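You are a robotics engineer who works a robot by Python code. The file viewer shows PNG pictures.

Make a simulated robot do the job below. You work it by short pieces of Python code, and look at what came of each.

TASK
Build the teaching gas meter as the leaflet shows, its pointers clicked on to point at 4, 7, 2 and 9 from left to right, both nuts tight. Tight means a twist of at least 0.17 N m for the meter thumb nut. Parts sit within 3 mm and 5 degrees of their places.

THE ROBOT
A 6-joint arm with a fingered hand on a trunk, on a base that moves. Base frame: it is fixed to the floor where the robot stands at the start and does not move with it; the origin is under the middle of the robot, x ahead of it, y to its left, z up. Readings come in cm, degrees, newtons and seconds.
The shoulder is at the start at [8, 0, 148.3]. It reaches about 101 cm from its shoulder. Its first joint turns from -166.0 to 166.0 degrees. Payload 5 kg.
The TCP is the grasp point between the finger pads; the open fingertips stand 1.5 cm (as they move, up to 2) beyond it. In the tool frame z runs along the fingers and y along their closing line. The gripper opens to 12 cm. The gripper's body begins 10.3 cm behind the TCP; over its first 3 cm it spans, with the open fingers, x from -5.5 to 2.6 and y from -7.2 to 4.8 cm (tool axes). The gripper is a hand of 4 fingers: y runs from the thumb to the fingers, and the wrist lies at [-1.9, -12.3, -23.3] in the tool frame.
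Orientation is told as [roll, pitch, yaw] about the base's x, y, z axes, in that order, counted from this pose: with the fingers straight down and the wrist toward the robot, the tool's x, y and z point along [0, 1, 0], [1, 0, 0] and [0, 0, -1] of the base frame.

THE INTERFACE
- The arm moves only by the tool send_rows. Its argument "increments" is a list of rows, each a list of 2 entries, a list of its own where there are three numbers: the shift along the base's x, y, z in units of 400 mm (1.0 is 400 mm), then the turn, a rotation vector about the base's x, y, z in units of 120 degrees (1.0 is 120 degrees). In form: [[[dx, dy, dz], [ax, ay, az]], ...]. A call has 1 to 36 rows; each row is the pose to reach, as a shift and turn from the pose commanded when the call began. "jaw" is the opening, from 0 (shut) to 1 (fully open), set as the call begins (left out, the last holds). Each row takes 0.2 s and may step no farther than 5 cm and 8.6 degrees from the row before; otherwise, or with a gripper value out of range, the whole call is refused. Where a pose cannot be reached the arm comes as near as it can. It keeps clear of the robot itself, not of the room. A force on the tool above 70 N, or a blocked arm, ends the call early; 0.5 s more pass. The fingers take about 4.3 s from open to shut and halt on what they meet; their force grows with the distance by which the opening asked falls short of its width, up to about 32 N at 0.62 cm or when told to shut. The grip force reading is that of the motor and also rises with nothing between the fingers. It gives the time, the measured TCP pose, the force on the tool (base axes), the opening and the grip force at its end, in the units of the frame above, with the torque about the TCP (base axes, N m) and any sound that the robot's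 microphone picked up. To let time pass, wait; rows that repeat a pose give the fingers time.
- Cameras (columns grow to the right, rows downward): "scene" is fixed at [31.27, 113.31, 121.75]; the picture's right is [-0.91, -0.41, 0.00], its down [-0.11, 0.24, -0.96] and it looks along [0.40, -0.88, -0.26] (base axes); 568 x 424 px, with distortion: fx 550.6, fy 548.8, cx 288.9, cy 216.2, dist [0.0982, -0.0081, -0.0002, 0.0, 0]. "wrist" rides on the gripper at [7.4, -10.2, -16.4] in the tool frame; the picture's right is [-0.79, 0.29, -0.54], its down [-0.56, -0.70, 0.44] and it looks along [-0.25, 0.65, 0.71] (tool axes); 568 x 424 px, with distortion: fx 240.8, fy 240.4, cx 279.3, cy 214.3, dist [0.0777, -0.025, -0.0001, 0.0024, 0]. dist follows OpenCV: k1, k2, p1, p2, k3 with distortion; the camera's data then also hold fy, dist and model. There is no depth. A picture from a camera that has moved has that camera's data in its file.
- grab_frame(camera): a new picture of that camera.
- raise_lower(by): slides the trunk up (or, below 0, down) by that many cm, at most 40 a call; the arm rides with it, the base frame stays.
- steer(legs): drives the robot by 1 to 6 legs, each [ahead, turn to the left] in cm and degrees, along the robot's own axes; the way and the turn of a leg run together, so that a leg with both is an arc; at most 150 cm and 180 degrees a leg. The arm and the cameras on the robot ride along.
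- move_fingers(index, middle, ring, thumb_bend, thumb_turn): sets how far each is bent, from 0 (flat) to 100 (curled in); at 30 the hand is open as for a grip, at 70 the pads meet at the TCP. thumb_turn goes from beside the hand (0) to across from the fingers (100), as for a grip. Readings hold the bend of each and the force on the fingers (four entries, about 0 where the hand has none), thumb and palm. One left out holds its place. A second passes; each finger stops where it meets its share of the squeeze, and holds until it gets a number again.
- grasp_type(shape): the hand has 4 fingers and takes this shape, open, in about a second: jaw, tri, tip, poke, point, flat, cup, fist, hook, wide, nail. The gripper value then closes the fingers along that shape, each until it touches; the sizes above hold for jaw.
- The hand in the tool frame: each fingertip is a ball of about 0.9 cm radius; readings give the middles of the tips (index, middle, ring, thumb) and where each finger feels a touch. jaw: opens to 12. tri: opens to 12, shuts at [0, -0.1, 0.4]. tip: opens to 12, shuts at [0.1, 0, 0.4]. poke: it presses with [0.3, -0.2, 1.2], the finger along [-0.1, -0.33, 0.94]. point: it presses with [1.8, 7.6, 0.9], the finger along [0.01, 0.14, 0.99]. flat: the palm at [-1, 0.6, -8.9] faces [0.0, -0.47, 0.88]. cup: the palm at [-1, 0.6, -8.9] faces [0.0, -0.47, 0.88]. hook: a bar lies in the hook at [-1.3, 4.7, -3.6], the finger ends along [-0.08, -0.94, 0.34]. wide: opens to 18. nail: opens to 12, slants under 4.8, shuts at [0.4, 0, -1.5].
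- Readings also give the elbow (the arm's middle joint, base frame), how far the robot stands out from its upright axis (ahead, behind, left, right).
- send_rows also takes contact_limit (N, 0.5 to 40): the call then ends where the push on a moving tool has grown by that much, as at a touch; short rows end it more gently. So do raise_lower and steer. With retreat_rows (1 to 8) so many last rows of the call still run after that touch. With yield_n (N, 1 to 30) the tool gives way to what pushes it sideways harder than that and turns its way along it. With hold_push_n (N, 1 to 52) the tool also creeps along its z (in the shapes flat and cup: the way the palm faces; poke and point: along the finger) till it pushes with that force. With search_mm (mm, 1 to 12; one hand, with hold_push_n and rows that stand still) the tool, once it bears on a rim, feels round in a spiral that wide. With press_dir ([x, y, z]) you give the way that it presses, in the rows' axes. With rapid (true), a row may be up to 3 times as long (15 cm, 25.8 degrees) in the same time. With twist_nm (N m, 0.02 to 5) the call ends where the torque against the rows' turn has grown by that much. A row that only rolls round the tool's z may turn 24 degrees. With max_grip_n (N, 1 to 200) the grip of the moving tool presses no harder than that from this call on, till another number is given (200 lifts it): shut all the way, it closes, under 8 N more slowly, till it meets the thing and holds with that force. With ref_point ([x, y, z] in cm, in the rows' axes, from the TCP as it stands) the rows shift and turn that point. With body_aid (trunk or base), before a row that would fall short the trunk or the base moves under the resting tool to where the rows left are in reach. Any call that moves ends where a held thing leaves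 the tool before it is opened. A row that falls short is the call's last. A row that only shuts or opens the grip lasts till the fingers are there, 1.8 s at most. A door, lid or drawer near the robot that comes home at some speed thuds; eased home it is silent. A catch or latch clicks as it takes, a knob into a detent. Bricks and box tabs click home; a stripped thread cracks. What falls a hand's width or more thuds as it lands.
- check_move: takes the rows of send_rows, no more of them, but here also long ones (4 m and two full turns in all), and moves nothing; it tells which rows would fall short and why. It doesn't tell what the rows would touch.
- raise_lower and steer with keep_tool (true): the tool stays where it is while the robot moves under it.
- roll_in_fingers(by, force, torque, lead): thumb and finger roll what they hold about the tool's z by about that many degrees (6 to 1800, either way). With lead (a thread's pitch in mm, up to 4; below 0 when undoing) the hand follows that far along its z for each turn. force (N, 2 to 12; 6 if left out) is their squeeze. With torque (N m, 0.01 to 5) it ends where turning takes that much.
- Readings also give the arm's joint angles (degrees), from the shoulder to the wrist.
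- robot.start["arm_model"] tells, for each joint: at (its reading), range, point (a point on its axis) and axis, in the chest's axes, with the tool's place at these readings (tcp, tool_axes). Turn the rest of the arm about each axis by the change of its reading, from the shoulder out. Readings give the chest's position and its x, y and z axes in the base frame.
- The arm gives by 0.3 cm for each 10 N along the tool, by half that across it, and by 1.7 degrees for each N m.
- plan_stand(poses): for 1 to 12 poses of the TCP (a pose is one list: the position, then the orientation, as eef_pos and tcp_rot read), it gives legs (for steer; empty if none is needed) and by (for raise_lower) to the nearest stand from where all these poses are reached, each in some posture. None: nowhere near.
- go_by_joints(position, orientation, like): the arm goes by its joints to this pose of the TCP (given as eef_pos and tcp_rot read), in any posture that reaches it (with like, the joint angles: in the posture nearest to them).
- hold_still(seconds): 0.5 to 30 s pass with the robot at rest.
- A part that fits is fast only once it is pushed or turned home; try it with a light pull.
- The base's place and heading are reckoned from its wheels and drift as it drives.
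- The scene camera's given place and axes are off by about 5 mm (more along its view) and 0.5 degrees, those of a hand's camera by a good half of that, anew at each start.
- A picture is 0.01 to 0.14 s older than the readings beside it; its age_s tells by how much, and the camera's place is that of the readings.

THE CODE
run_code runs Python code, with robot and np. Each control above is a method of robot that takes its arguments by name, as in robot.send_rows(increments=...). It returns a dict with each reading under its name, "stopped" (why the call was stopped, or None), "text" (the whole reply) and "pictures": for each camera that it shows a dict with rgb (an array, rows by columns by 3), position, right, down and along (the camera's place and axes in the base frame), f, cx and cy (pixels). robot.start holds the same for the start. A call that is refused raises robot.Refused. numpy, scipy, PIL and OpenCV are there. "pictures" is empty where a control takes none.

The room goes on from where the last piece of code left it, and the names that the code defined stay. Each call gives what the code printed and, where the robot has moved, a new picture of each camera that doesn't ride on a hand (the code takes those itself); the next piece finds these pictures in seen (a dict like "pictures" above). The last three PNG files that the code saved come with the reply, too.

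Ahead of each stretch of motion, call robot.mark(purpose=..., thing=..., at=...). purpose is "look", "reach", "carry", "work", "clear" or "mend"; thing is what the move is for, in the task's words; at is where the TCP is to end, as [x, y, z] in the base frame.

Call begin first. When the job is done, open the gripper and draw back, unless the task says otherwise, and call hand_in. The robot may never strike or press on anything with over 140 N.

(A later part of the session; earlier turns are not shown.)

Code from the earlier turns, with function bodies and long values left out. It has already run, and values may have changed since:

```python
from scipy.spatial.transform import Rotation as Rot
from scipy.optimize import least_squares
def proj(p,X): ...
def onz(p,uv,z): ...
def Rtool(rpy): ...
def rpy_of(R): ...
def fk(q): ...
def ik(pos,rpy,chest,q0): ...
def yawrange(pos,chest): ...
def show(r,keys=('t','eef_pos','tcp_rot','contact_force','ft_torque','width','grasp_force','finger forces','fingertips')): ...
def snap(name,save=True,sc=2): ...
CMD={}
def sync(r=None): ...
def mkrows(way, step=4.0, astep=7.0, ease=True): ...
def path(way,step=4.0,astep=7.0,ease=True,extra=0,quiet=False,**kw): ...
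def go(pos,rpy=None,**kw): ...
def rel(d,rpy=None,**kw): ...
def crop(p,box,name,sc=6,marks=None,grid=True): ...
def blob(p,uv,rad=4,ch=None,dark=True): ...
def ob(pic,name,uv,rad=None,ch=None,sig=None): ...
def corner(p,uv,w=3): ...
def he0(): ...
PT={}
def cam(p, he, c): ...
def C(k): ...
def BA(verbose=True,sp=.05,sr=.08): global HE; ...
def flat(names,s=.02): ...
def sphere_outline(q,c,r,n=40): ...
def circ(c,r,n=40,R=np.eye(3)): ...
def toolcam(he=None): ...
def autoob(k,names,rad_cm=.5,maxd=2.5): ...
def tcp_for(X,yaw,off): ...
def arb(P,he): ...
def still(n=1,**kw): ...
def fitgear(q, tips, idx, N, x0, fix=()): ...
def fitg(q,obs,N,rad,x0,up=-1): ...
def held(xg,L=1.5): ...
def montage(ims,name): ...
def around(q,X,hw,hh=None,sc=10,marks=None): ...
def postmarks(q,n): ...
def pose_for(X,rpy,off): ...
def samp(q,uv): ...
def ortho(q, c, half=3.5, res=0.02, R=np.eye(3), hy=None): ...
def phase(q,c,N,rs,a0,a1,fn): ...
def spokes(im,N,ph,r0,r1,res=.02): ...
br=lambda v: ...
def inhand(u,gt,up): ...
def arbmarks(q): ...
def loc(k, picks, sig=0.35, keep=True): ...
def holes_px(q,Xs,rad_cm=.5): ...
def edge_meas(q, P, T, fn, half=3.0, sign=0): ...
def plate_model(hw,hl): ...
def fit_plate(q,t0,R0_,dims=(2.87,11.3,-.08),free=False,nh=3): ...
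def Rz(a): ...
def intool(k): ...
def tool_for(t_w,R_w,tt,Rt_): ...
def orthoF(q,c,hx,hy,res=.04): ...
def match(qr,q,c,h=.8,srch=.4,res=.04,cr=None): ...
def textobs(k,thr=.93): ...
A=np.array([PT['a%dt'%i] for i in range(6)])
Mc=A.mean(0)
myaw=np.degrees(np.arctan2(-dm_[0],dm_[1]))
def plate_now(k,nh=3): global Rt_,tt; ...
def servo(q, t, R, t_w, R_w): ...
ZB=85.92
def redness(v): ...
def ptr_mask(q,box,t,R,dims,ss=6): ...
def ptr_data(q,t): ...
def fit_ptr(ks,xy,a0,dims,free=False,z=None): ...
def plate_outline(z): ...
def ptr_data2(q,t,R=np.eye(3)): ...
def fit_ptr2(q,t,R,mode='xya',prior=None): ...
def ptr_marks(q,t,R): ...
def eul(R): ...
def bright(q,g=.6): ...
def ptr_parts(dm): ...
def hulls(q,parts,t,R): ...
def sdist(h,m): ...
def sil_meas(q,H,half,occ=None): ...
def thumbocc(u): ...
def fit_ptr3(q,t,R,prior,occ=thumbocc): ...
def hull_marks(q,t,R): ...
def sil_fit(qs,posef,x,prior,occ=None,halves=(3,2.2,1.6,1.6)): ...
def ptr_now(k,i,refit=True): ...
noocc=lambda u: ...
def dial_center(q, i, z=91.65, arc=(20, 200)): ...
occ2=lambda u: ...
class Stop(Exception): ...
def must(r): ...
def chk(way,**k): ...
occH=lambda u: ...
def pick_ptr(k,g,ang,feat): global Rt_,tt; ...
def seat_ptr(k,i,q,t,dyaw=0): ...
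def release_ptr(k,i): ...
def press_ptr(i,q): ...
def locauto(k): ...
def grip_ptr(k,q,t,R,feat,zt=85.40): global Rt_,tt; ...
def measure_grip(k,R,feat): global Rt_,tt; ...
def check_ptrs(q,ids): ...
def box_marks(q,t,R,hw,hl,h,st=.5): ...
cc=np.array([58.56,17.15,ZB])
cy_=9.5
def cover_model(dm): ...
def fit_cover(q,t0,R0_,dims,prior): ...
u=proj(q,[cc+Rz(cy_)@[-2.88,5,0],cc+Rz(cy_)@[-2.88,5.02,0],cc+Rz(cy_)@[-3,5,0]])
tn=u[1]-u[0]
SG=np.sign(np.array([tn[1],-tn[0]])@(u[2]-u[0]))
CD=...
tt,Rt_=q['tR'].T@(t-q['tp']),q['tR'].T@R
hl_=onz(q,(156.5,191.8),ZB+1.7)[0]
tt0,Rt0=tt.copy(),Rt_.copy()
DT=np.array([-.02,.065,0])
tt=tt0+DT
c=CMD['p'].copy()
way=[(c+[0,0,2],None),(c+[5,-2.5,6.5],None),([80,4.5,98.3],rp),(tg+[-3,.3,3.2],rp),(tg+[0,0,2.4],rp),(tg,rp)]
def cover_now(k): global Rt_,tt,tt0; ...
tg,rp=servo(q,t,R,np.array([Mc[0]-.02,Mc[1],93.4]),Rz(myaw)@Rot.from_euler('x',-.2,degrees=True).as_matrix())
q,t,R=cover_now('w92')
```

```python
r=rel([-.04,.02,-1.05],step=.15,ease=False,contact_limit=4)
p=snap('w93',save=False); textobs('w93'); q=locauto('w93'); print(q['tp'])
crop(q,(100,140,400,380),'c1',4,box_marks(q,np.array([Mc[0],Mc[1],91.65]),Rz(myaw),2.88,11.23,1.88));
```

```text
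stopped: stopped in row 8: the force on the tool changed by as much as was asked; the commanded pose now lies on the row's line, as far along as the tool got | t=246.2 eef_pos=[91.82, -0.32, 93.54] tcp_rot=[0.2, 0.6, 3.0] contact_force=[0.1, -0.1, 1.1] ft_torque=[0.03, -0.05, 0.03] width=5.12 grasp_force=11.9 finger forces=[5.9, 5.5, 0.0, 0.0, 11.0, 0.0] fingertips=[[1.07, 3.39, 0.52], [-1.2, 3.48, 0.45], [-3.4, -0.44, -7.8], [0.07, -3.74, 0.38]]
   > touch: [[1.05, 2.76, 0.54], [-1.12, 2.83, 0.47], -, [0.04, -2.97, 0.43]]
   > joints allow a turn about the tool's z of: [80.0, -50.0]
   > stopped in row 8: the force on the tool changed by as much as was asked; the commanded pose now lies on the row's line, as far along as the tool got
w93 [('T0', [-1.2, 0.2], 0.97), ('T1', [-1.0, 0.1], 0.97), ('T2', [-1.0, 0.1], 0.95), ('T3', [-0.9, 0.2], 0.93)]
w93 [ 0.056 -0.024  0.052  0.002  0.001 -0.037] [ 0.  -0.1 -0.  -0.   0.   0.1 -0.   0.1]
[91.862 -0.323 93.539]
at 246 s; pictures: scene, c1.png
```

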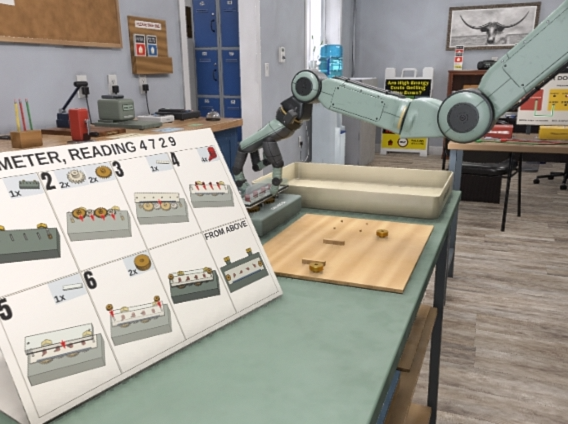

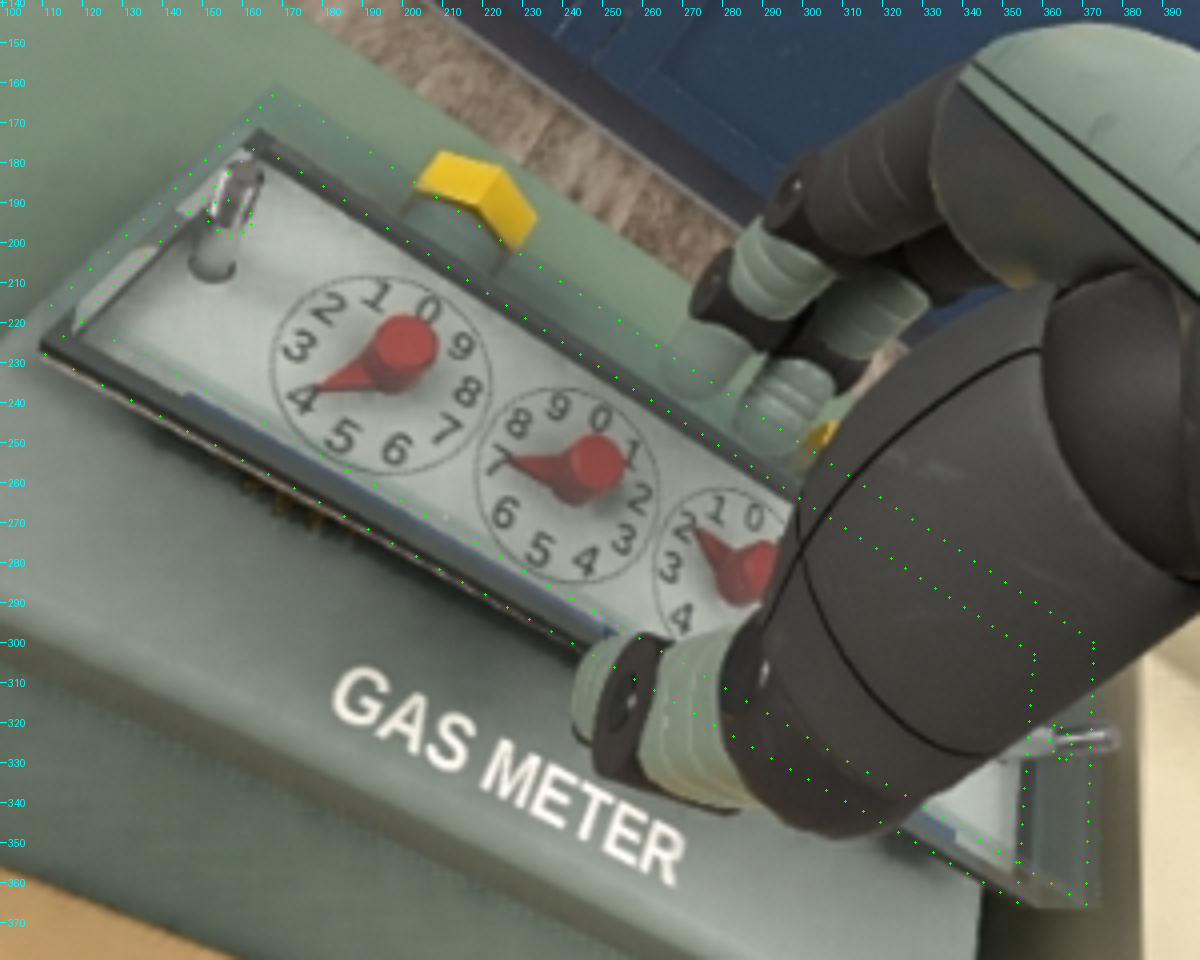

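```python
robot.mark(purpose='clear',thing='cover',at=list(CMD['p']+[-8,3,4]))
r=still(2,jaw=7.0/12)
p=snap('w94',save=False); textobs('w94'); q=locauto('w94')
crop(q,(100,140,400,380),'c1',4,box_marks(q,np.array([Mc[0],Mc[1],91.65]),Rz(myaw),2.88,11.23,1.88))
c=CMD['p'].copy()
r=must(path([(c+[0,0,2.6],None),(c+[-4,1.5,4.2],None),(c+[-9,5,4.2],[0,0,0])],step=2.6))
g=PT['n2']; print(g)
robot.mark(purpose='reach',thing='thumb nut',at=[g[0],g[1],87.3])
r=robot.grasp_type(shape='tip'); show(r)
r=must(path([(g+[3,-3,6],[0,0,0]),(g+[0,0,2.6],[0,0,0])],step=2.0,jaw=4.0/12))
p=snap('w95',save=False); q=C('w95')
crop(q,(200,190,330,340),'c2',5,proj(q,circ(g,1.35)));
```

```text
stopped: None | t=247.9 eef_pos=[91.82, -0.32, 93.51] tcp_rot=[0.2, 0.6, 3.0] contact_force=[0.0, 0.0, 0.3] ft_torque=[0.0, -0.01, 0.0] width=7.01 grasp_force=0.0 finger forces=[0.0, 0.1, 0.1, 0.0, 0.0, 0.1] fingertips=[[1.19, 4.31, 0.52], [-1.13, 4.38, 0.39], [-3.3, -0.86, -6.61], [0.08, -4.66, 0.35]]
   > mean force: [0.15, -0.17, 0.3]
   > joints allow a turn about the tool's z of: [80.0, -50.0]
w94 [('T0', [-1.1, 0.1], 0.98), ('T1', [-1.0, 0.1], 0.95)]
w94 [ 0.064 -0.024  0.023 -0.001 -0.003 -0.003] [ 0. -0.  0.  0.]
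stopped: None | t=249.7 eef_pos=[82.92, 4.6, 97.64] tcp_rot=[-0.1, -0.1, -0.2] contact_force=[-0.1, 0.1, 0.5] ft_torque=[0.02, 0.02, 0.04] width=7.05 grasp_force=0.2 finger forces=[0.0, 0.0, 0.0, 0.0, 0.0, 0.0] fingertips=[[1.19, 4.31, 0.52], [-1.13, 4.38, 0.39], [-3.32, -0.8, -6.53], [0.08, -4.66, 0.35]]
   > joints allow a turn about the tool's z of: [100.0, -110.0]
[66.276 27.066 87.074]
stopped: None | t=250.6 eef_pos=[82.95, 4.6, 97.67] tcp_rot=[-0.1, 0.0, -0.1] contact_force=[-1.0, 0.5, -0.4] ft_torque=[-0.01, 0.01, 0.0] width=11.01 grasp_force=0.1 finger forces=[0.0, 0.0, 0.0, 0.0, 0.0, 0.0] fingertips=[[0.1, 6.77, 0.37], [-1.15, -0.49, -5.0], [-3.32, -0.8, -6.53], [0.0, -6.94, 0.16]]
stopped: None | t=254.5 eef_pos=[66.34, 27.0, 89.65] tcp_rot=[-0.1, 0.0, -0.1] contact_force=[-0.6, -0.5, 0.2] ft_torque=[0.02, 0.01, -0.01] width=3.76 grasp_force=0.2 finger forces=[0.0, 0.0, 0.0, 0.0, 0.0, 0.1] fingertips=[[-0.02, 2.85, 0.44], [-1.21, -0.45, -5.59], [-3.32, -0.8, -6.53], [0.0, -3.03, 0.39]]
   > joints allow a turn about the tool's z of: [70.0, -140.0]
at 254 s; pictures: scene, c1.png, c2.png
```

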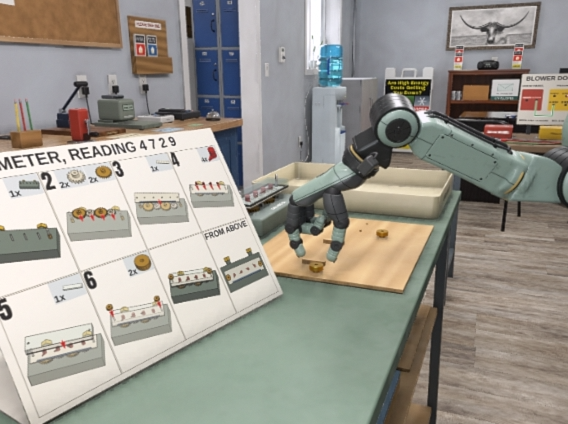

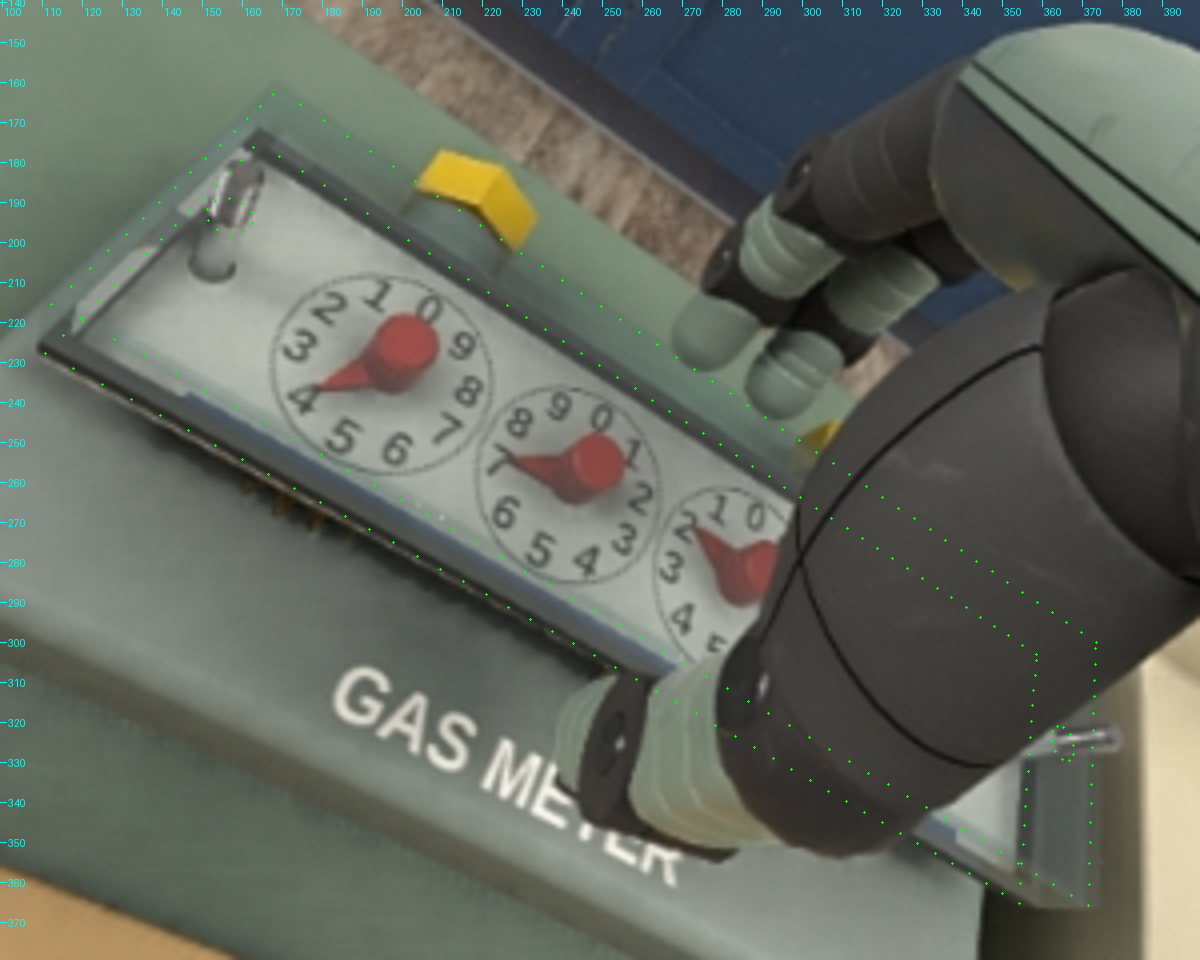

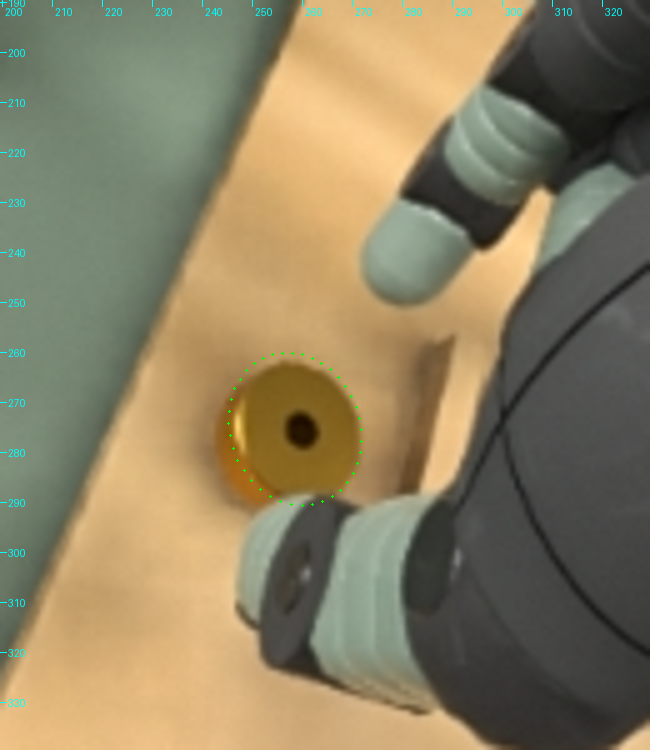

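```python
u=blob(q,(260,275.5),6); g=onz(q,u,87.1)[0]; OFFT=np.array([0,-.15,.4]); e=g-(q['tp']+q['tR']@OFFT); print(g,e)
c=CMD['p'].copy()
r=path([(c+[e[0],e[1],-.8],None),(c+[e[0],e[1],e[2]-.5],None)],step=.3,ease=False,contact_limit=2.5)
p=snap('w96',save=False); q=C('w96')
montage([crop(q,(235,220,310,310),None,6,proj(q,circ(g,1.22))),crop(robot.grab_frame(camera='scene')['pictures']['scene'],(292,240,345,285),None,12)],'c1');
```

```text
[66.245 26.982 87.1  ] [ 0.084 -0.041 -2.18 ]
stopped: stopped in row 9: the force on the tool changed by as much as was asked; the commanded pose now lies on the row's line, as far along as the tool got | t=256.7 eef_pos=[66.4, 26.97, 87.45] tcp_rot=[-0.1, 0.0, -0.1] contact_force=[0.4, -0.1, 1.8] ft_torque=[-0.05, 0.0, -0.02] width=3.76 grasp_force=0.0 finger forces=[0.8, 0.0, 0.1, 0.0, 0.0, 0.0] fingertips=[[-0.02, 2.85, 0.44], [-1.21, -0.45, -5.59], [-3.32, -0.8, -6.53], [0.0, -3.03, 0.39]]
   > touch: [[0.45, 3.16, 1.55], -, -, -]
   > joints allow a turn about the tool's z of: [70.0, -160.0]
   > stopped in row 9: the force on the tool changed by as much as was asked; the commanded pose now lies on the row's line, as far along as the tool got
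at 257 s; pictures: scene, c1.png
```

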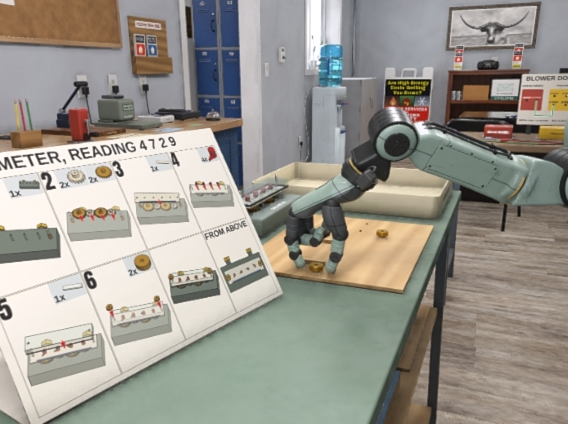

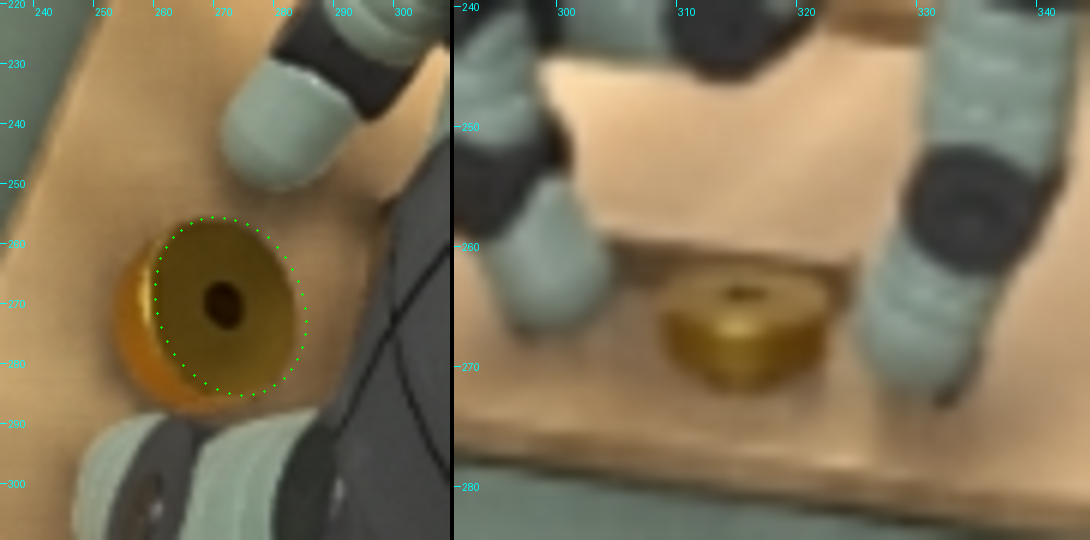

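```python
r=still(4,jaw=0,max_grip_n=10,hold_push_n=3)
p=snap('w97',save=False); q=C('w97'); u0=blob(q,(271.7,270.5),6); G=onz(q,u0,87.09)[0]; gt=q['tR'].T@(G-q['tp']); up=q['tR'].T@[0,0,1]; print(u0,gt)
robot.mark(purpose='carry',thing='thumb nut',at=[91.4,10,96.3])
r=rel([0,0,2.4],step=.5,ease=False)
p=snap('w98',save=False); print(blob(p,u0,6))
montage([crop(q,(240,235,300,305),None,7),crop(p,(240,235,300,305),None,7)],'c1')
```

```text
stopped: None | t=259.1 eef_pos=[66.41, 26.96, 87.45] tcp_rot=[0.0, -0.2, -0.1] contact_force=[-0.3, 0.8, 4.0] ft_torque=[0.04, -0.07, 0.0] width=1.89 grasp_force=10.0 finger forces=[14.0, 0.0, 0.1, 0.0, 10.2, 0.0] fingertips=[[0.15, 1.81, 0.53], [-1.05, -0.33, -6.92], [-3.27, -0.56, -7.78], [-0.05, -1.97, 0.28]]
   > mean force: [-0.06, 0.49, 2.75]
   > touch: [[0.33, 1.34, 0.78], -, -, [0.01, -1.27, 0.21]]
   > joints allow a turn about the tool's z of: [70.0, -160.0]
[272.589 267.951] [ 0.019 -0.032  0.358]
stopped: None | t=260.3 eef_pos=[66.48, 27.05, 89.86] tcp_rot=[-0.1, 0.0, -0.1] contact_force=[-1.2, -0.8, -0.5] ft_torque=[0.02, -0.03, 0.05] width=1.89 grasp_force=9.7 finger forces=[9.6, 0.1, 0.0, 0.0, 9.6, 0.0] fingertips=[[0.15, 1.81, 0.53], [-1.05, -0.2, -6.98], [-3.27, -0.56, -7.78], [-0.05, -1.97, 0.28]]
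   > touch: [[0.21, 1.13, 0.53], -, -, [-0.02, -1.2, 0.31]]
   > joints allow a turn about the tool's z of: [70.0, -140.0]
[272.64  267.724]
at 260 s; pictures: scene, c1.png
```

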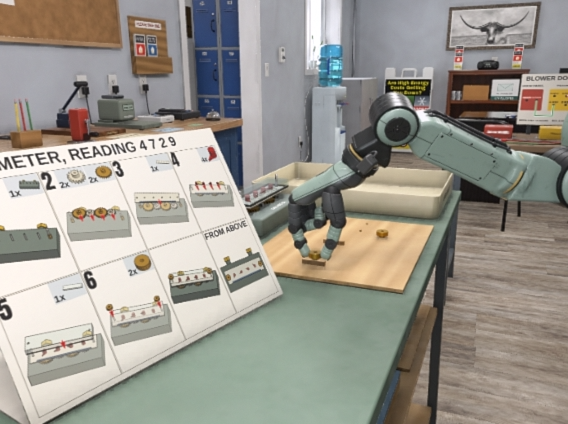

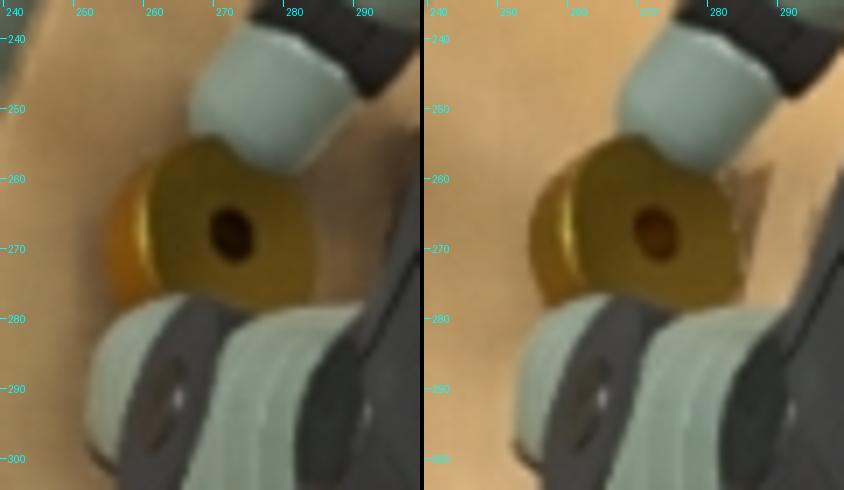

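```python
top=inhand(blob(p,u0,6),np.array([gt[0],gt[1],.31]),up); bot=top-1.2*up; print(top,bot)
rp=[0,0,0]; tg=pose_for(A[0]+[0,0,.5],rp,bot); sync(); c=CMD['p'].copy()
way=[(c+[3,-2,4],None),([82,15,98.3],rp),(tg+[-1.2,.4,1.6],rp),(tg,rp)]; print(chk(way,step=2.4))
r=must(path(way,step=2.4))
def nut_now(k,i):
    global top,bot
    p=snap(k,save=False); textobs(k); q=locauto(k); u=blob(p,u0,6); top=inhand(u,top,up); bot=top-1.2*up
    e=A[i]-(q['tp']+q['tR']@bot); print(u,'to post',e)
    m=np.vstack([proj(q,circ(A[i],.3,12)),proj(q,circ([A[i][0],A[i][1],91.68],.35,12)),box_marks(q,np.array([Mc[0],Mc[1],91.72]),Rz(myaw),2.88,11.23,1.88)])
    crop(q,(215,225,310,325),'c1',8,m); return q,e
q,e=nut_now('w99',0)
```

```text
[ 0.042 -0.04   0.31 ] [ 0.044 -0.044  1.51 ]
every row is in reach
stopped: None | t=263.7 eef_pos=[91.44, 9.94, 96.71] tcp_rot=[0.2, 0.0, 0.0] contact_force=[0.4, 0.3, 0.4] ft_torque=[-0.04, 0.09, -0.01] width=1.86 grasp_force=10.1 finger forces=[9.6, 0.0, 0.1, 0.0, 9.5, 0.1] fingertips=[[0.15, 1.81, 0.53], [-1.05, -0.2, -6.98], [-3.26, -0.5, -7.85], [0.11, -1.98, 0.26]]
   > touch: [[0.26, 1.19, 0.51], -, -, [0.16, -1.22, 0.4]]
   > joints allow a turn about the tool's z of: [70.0, -70.0]
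w99 [('T0', [-0.1, -0.9], 0.97), ('T1', [-0.1, -0.8], 0.96), ('T2', [-0.2, -0.9], 0.95), ('T3', [-0.2, -0.8], 0.95)]
w99 [-0.035  0.06   0.04  -0.03   0.008 -0.055] [-0.1 -0.1 -0.1 -0.1  0.1  0.1  0.1  0.1]
[272.349 267.596] to post [-0.028 -0.056 -0.419]
at 264 s; pictures: scene, c1.png
```

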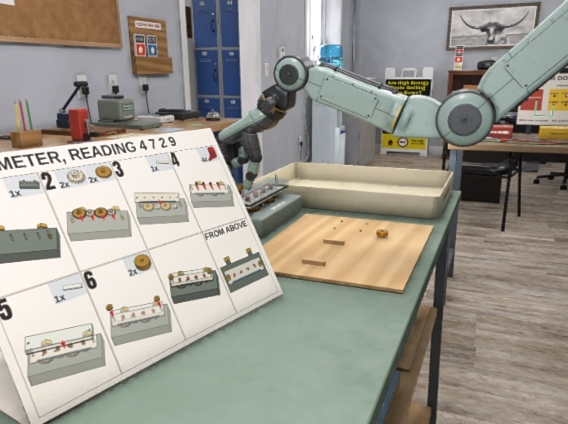

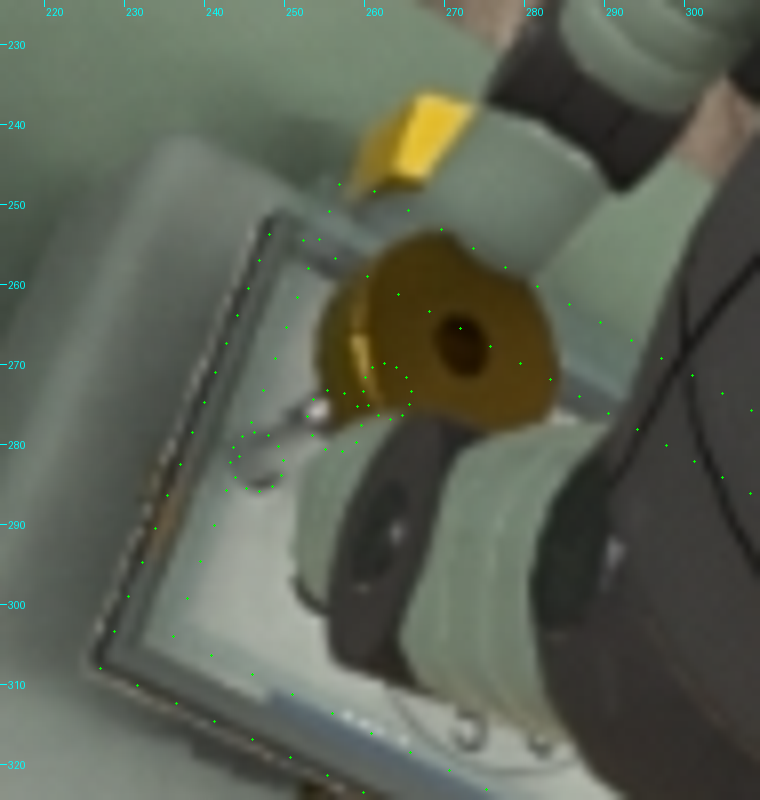

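```python
c=CMD['p'].copy()
r=path([(c+[e[0],e[1],-.15],None),(c+[e[0],e[1],-1.5],None)],step=.12,ease=False,contact_limit=2.5)
q,e=nut_now('w100',0)
```

```text
stopped: stopped in row 10: the force on the tool changed by as much as was asked; the commanded pose now lies on the row's line, as far along as the tool got | t=266.1 eef_pos=[91.25, 10.04, 95.86] tcp_rot=[0.1, -0.4, 0.0] contact_force=[2.1, 1.0, -1.1] ft_torque=[0.04, -0.05, 0.01] width=1.76 grasp_force=9.6 finger forces=[10.6, 0.0, 0.2, 0.0, 8.3, 0.0] fingertips=[[0.15, 1.81, 0.53], [-1.05, -0.2, -6.98], [-3.26, -0.5, -7.85], [0.11, -1.98, 0.26]]
   > touch: [[0.17, 1.2, 0.49], -, -, [0.01, -1.19, 0.41]]
   > joints allow a turn about the tool's z of: [70.0, -70.0]
   > stopped in row 10: the force on the tool changed by as much as was asked; the commanded pose now lies on the row's line, as far along as the tool got
w100 [('T0', [-0.7, 0.3], 0.97), ('T1', [-0.6, 0.3], 0.96), ('T2', [-0.6, 0.3], 0.96), ('T3', [-0.5, 0.3], 0.96)]
w100 [ 0.06   0.049  0.058 -0.033 -0.005 -0.033] [-0.1 -0.1 -0.1 -0.1  0.1  0.1  0.1  0.1]
[270.838 265.913] to post [-0.06  -0.26   0.488]
at 266 s; pictures: scene, c1.png
```

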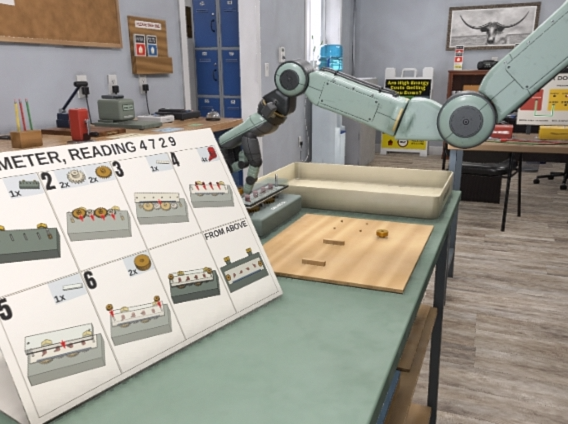

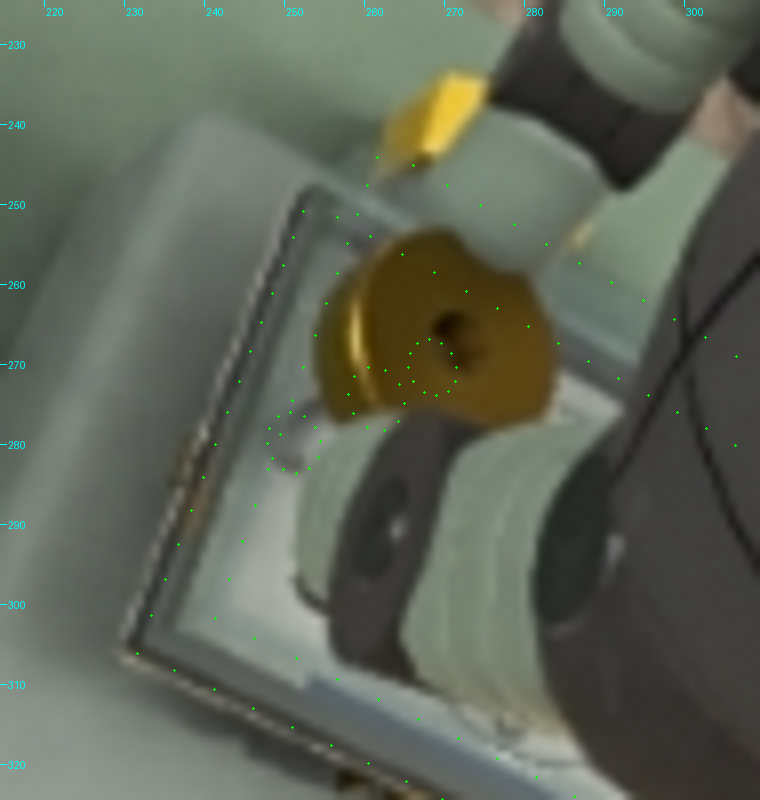

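```python
top=np.array([.08,-.02,.31]); bot=top-1.2*up
c=CMD['p'].copy()
r=path([(c+[.05,.02,-.05],None),(c+[.05,.02,-.75],None)],step=.1,ease=False,contact_limit=4,extra=2)
p=snap('w101',save=False); textobs('w101'); q=locauto('w101'); print(q['tp']+q['tR']@bot-A[0])
montage([crop(q,(225,225,310,315),None,6),crop(robot.grab_frame(camera='scene')['pictures']['scene'],(205,160,270,215),None,9)],'c1')
```

```text
stopped: stopped in row 6: the force on the tool changed by as much as was asked; the commanded pose now lies on the row's line, as far along as the tool got | t=267.8 eef_pos=[91.25, 9.9, 95.64] tcp_rot=[0.1, -0.4, 0.0] contact_force=[1.2, 0.7, 1.4] ft_torque=[0.02, -0.01, -0.05] width=1.76 grasp_force=9.5 finger forces=[10.0, 0.0, 0.1, 0.0, 9.2, 0.0] fingertips=[[0.15, 1.81, 0.53], [-1.05, -0.2, -6.98], [-3.26, -0.5, -7.85], [0.1, -1.92, 0.39]]
   > touch: [[0.22, 1.3, 0.5], -, -, [0.03, -1.19, 0.42]]
   > joints allow a turn about the tool's z of: [70.0, -70.0]
   > stopped in row 6: the force on the tool changed by as much as was asked; the commanded pose now lies on the row's line, as far along as the tool got
w101 [('T0', [-1.1, 0.2], 0.97), ('T1', [-1.0, 0.2], 0.96), ('T2', [-1.0, 0.1], 0.95), ('T3', [-1.0, 0.1], 0.96)]
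w101 [ 0.059  0.028  0.094 -0.049 -0.001 -0.052] [-0.1 -0.2 -0.1 -0.1  0.1  0.1  0.2  0.2]
[ 0.05   0.076 -0.613]
at 268 s; pictures: scene, c1.png
```

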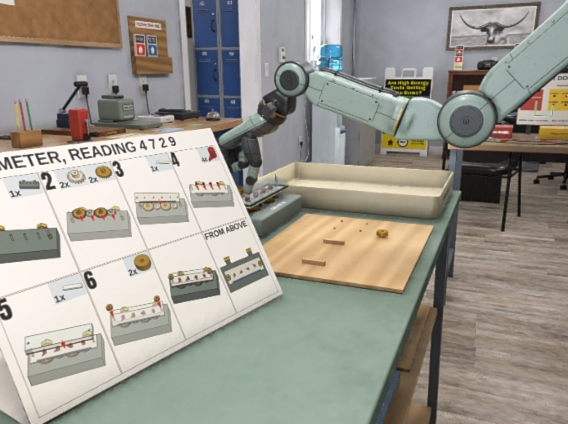

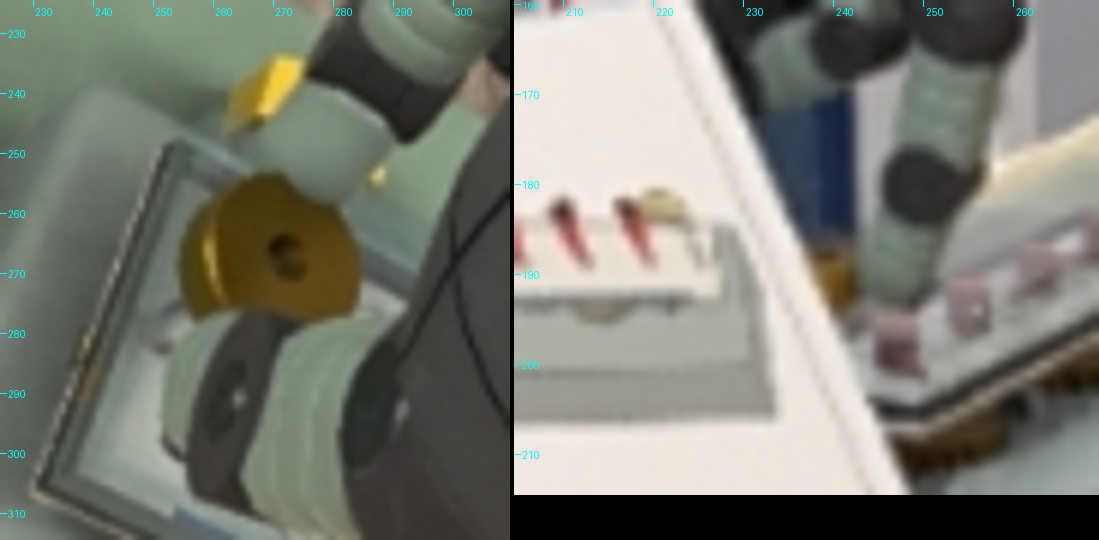

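```python
robot.mark(purpose='work',thing='thumb nut',at=[91.25,9.95,95.15])
r=robot.roll_in_fingers(by=720,force=6,torque=.25,lead=1.0); show(r); sync(r)
p=snap('w102',save=False); textobs('w102'); q=locauto('w102'); print(q['tp'])
def nutmarks(q,i,zt): return np.vstack([proj(q,circ([A[i][0],A[i][1],zt],1.2,36)),proj(q,circ([A[i][0],A[i][1],zt],.32,12))])
montage([crop(C('w101'),(235,235,300,300),None,8,nutmarks(C('w101'),0,95.43)),crop(q,(235,235,300,300),None,8,nutmarks(q,0,95.23))],'c1')
```

```text
stopped: None | t=303.9 eef_pos=[91.28, 9.82, 95.5] tcp_rot=[0.1, -0.3, 0.0] contact_force=[-1.1, 0.0, -0.2] ft_torque=[0.0, 0.01, 0.01] width=2.41 grasp_force=0.0 finger forces=[0.0, 0.0, 0.1, 0.1, 0.0, 0.0] fingertips=[[0.61, 2.18, 0.49], [-1.09, -0.31, -6.15], [-3.26, -0.67, -7.09], [-0.38, -2.31, 0.34]]
   > fingers rolled: 721.0
   > strokes: 18
w102 [('T0', [0.3, 0.3], 0.98), ('T1', [0.3, 0.3], 0.97), ('T2', [0.3, 0.3], 0.95), ('T3', [0.3, 0.4], 0.96)]
w102 [ 0.034  0.12   0.017 -0.024 -0.005 -0.034] [-0.2 -0.1 -0.1 -0.1  0.1  0.   0.2  0.1]
[91.279  9.942 95.544]
at 304 s; pictures: scene, c1.png
```

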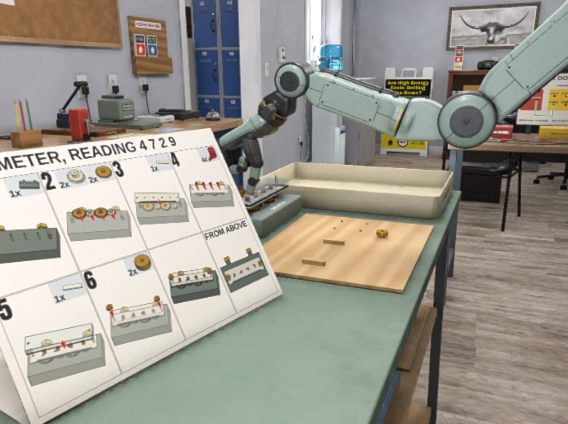

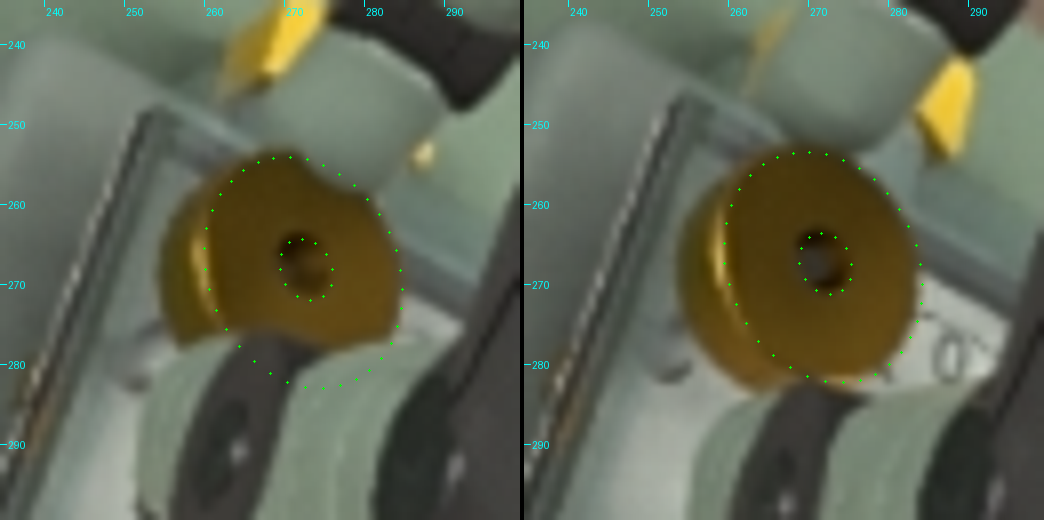

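```python
r=robot.roll_in_fingers(by=1800,force=6,torque=.25,lead=1.0); show(r); sync(r)
p=snap('w103',save=False); textobs('w103'); q=locauto('w103'); print(q['tp'])
montage([crop(q,(225,225,310,310),None,7,nutmarks(q,0,94.9))],'c1')
```

```text
stopped: it turns too hard, or the strokes slip, at about 0.13 N m | t=340.9 eef_pos=[91.11, 10.0, 95.28] tcp_rot=[0.2, -0.4, 0.0] contact_force=[-0.4, -0.3, 0.8] ft_torque=[0.0, 0.01, -0.03] width=3.23 grasp_force=0.1 finger forces=[0.5, 0.0, 0.0, 0.0, 0.2, 0.1] fingertips=[[0.12, 2.41, 0.4], [-1.17, -0.43, -6.46], [-3.25, -0.66, -7.48], [-0.05, -2.35, 0.32]]
   > mean force: [-0.02, -0.11, 1.19]
   > touch: [[0.53, 2.57, 1.4], -, -, -]
   > fingers rolled: 638.0
   > strokes: 15
   > stopped: it turns too hard, or the strokes slip, at about 0.13 N m
w103 [('T0', [-1.5, 0.8], 0.97), ('T1', [-1.4, 0.9], 0.96), ('T2', [-1.4, 0.9], 0.96), ('T3', [-1.3, 1.0], 0.96)]
w103 [ 0.115  0.016  0.106 -0.057 -0.007  0.002] [-0.1 -0.1 -0.1 -0.1  0.1  0.   0.2  0.1]
[91.223 10.006 95.357]
at 341 s; pictures: scene, c1.png
```

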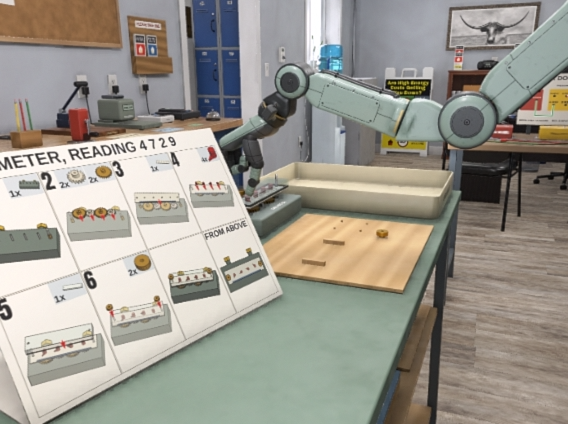

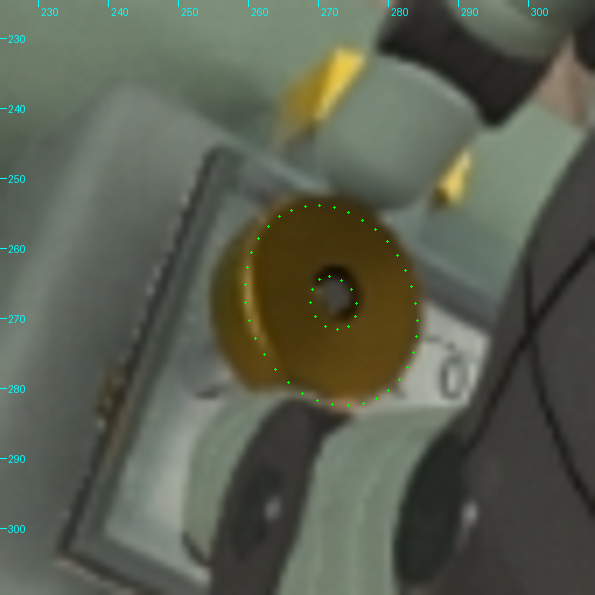

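```python
r=still(4,jaw=0,max_grip_n=30)
```

```text
stopped: None | t=342.9 eef_pos=[91.1, 10.02, 95.31] tcp_rot=[0.2, -0.4, 0.1] contact_force=[-0.1, 0.1, 1.3] ft_torque=[-0.02, -0.02, 0.02] width=1.78 grasp_force=30.3 finger forces=[27.9, 0.0, 0.0, 0.0, 29.0, 0.1] fingertips=[[0.07, 1.81, 0.52], [-1.11, -0.47, -6.82], [-3.31, -0.66, -7.69], [-0.03, -1.83, 0.35]]
   > mean force: [-0.49, 0.05, 1.44]
   > touch: [[0.1, 1.28, 0.49], -, -, [0.04, -1.18, 0.39]]
   > joints allow a turn about the tool's z of: [70.0, -70.0]
at 343 s; pictures: scene
```

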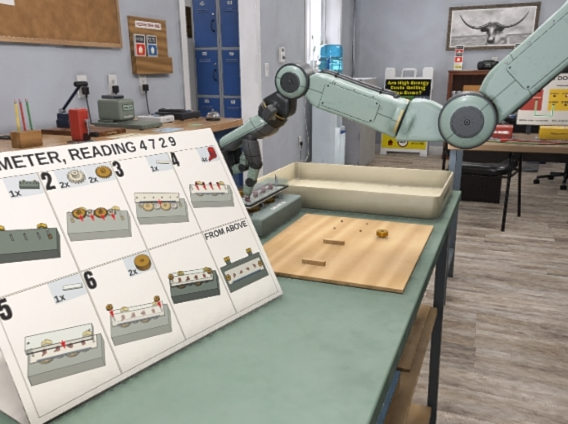

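```python
def twist(deg,nm,astep=2.0):
    n=int(np.ceil(abs(deg)/astep)); rows=[[[0,0,0],[0,0,float(deg*(k+1)/n/120)]] for k in range(n)]
    r=robot.send_rows(increments=rows,twist_nm=nm); show(r); sync(r); return r
r=twist(-50,.24)
p=snap('w104',save=False); textobs('w104'); q=locauto('w104'); print(q['tp'])
montage([crop(q,(225,225,310,310),None,6,nutmarks(q,0,95.03))],'c1')
```

```text
stopped: stopped in row 18: the torque grew by the amount asked; the commanded pose is now the measured one | t=349.2 eef_pos=[91.08, 9.76, 95.32] tcp_rot=[0.0, -0.3, -33.9] contact_force=[-0.8, 0.3, 0.7] ft_torque=[0.0, -0.05, 0.26] width=1.78 grasp_force=29.7 finger forces=[28.3, 0.0, 0.0, 0.1, 28.7, 0.0] fingertips=[[0.37, 1.85, 0.3], [-1.12, -0.19, -6.82], [-3.28, -0.52, -7.87], [0.38, -1.82, 0.36]]
   > touch: [[0.34, 1.34, 0.45], -, -, [0.55, -1.2, 0.35]]
   > joints allow a turn about the tool's z of: [40.0, -100.0]
   > stopped in row 18: the torque grew by the amount asked; the commanded pose is now the measured one
w104 []
[91.067  9.818 95.266]
at 349 s; pictures: scene, c1.png
```

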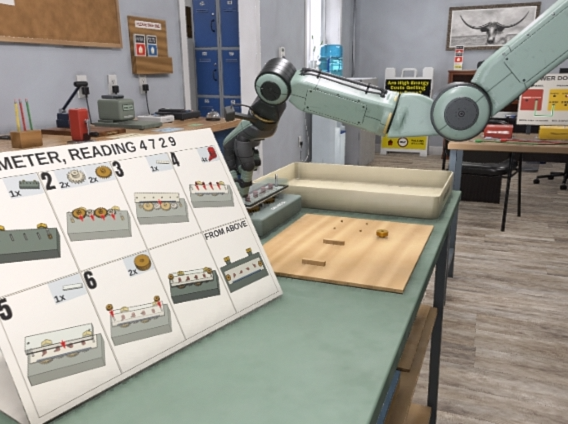

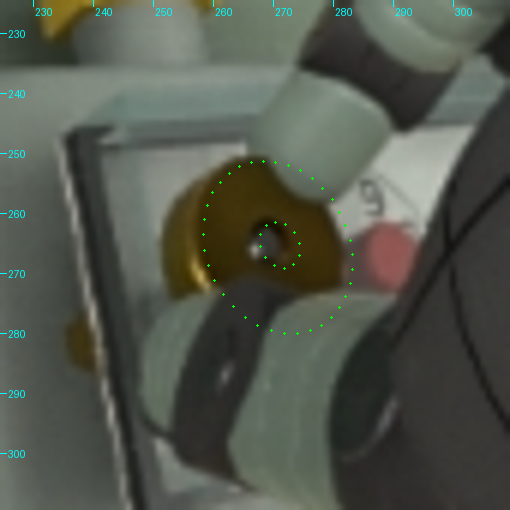

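```python
r=robot.hold_still(seconds=.5); show(r)
robot.mark(purpose='clear',thing='thumb nut',at=list(CMD['p']+[-4,-1,3]))
r=still(2,jaw=3.9/12)
g=PT['n1'].copy(); g[2]=87.1
robot.mark(purpose='reach',thing='thumb nut',at=[g[0],g[1],87.45])
c=CMD['p'].copy()
r=must(path([(c+[0,0,1.8],None),(c+[-4,-1.5,3.0],[0,0,-26]),(c+[-12,-6,2.0],[0,0,-10])],step=3))
p=snap('w105',save=False); textobs('w105'); q=C('w105')
crop(q,(170,130,330,290),'c1',5,np.vstack([nutmarks(q,0,95.03),box_marks(q,np.array([Mc[0],Mc[1],91.72]),Rz(myaw),2.88,11.23,2.0)]))
way=[(g+[4,0,5.5],[0,0,0]),(g+[.1,0,2.6],[0,0,0])]; s=chk(way+[(g+[0,0,.2],[0,0,0])],step=3); print(s); assert s.startswith('every')
r=must(path(way,step=3))
p=snap('w106',save=False); q=C('w106')
crop(q,(220,220,310,320),'c2',5,proj(q,circ(g,1.2)));
```

```text
stopped: None | t=349.7 eef_pos=[91.1, 9.78, 95.32] tcp_rot=[0.0, -0.4, -34.0] contact_force=[-2.6, -0.5, -0.9] ft_torque=[0.03, -0.02, 0.23] width=1.78 grasp_force=30.0 finger forces=[27.7, 0.0, 0.0, 0.0, 29.2, 0.0] fingertips=[[0.37, 1.85, 0.3], [-1.12, -0.19, -6.82], [-3.28, -0.52, -7.87], [0.38, -1.82, 0.36]]
   > mean force: [-2.4, 0.17, 0.4]
   > touch: [[0.35, 1.31, 0.43], -, -, [0.36, -1.16, 0.37]]
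stopped: None | t=353.2 eef_pos=[91.16, 9.75, 95.32] tcp_rot=[0.1, -0.5, -34.5] contact_force=[0.3, -0.2, 1.1] ft_torque=[-0.03, -0.07, 0.0] width=4.23 grasp_force=0.0 finger forces=[1.6, 0.0, 0.0, 0.1, 0.0, 0.1] fingertips=[[0.09, 3.06, 0.48], [-1.06, -0.44, -5.55], [-3.29, -0.83, -6.72], [0.01, -2.97, 0.29]]
   > mean force: [-0.13, -0.06, 0.62]
   > touch: [[0.33, 3.27, 1.47], -, -, -]
   > joints allow a turn about the tool's z of: [40.0, -100.0]
stopped: None | t=355.0 eef_pos=[79.22, 3.72, 97.14] tcp_rot=[0.2, 0.0, -10.4] contact_force=[0.5, -0.7, -0.6] ft_torque=[0.02, -0.01, 0.02] width=4.06 grasp_force=0.1 finger forces=[0.0, 0.0, 0.0, 0.0, 0.0, 0.0] fingertips=[[-0.05, 2.91, 0.46], [-1.06, -0.44, -5.55], [-3.29, -0.83, -6.72], [0.01, -2.97, 0.29]]
   > joints allow a turn about the tool's z of: [70.0, -120.0]
w105 [('T0', [-0.1, -0.0], 0.94)]
every row is in reach
stopped: None | t=357.0 eef_pos=[61.03, 2.26, 89.51] tcp_rot=[0.0, 0.1, -0.3] contact_force=[-0.7, 0.6, -0.2] ft_torque=[-0.01, -0.03, 0.0] width=4.06 grasp_force=0.0 finger forces=[0.1, 0.0, 0.0, 0.0, 0.0, 0.0] fingertips=[[-0.05, 2.91, 0.46], [-1.06, -0.44, -5.55], [-3.29, -0.83, -6.72], [0.01, -2.97, 0.29]]
   > joints allow a turn about the tool's z of: [70.0, -80.0]
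at 357 s; pictures: scene, c1.png, c2.png
```

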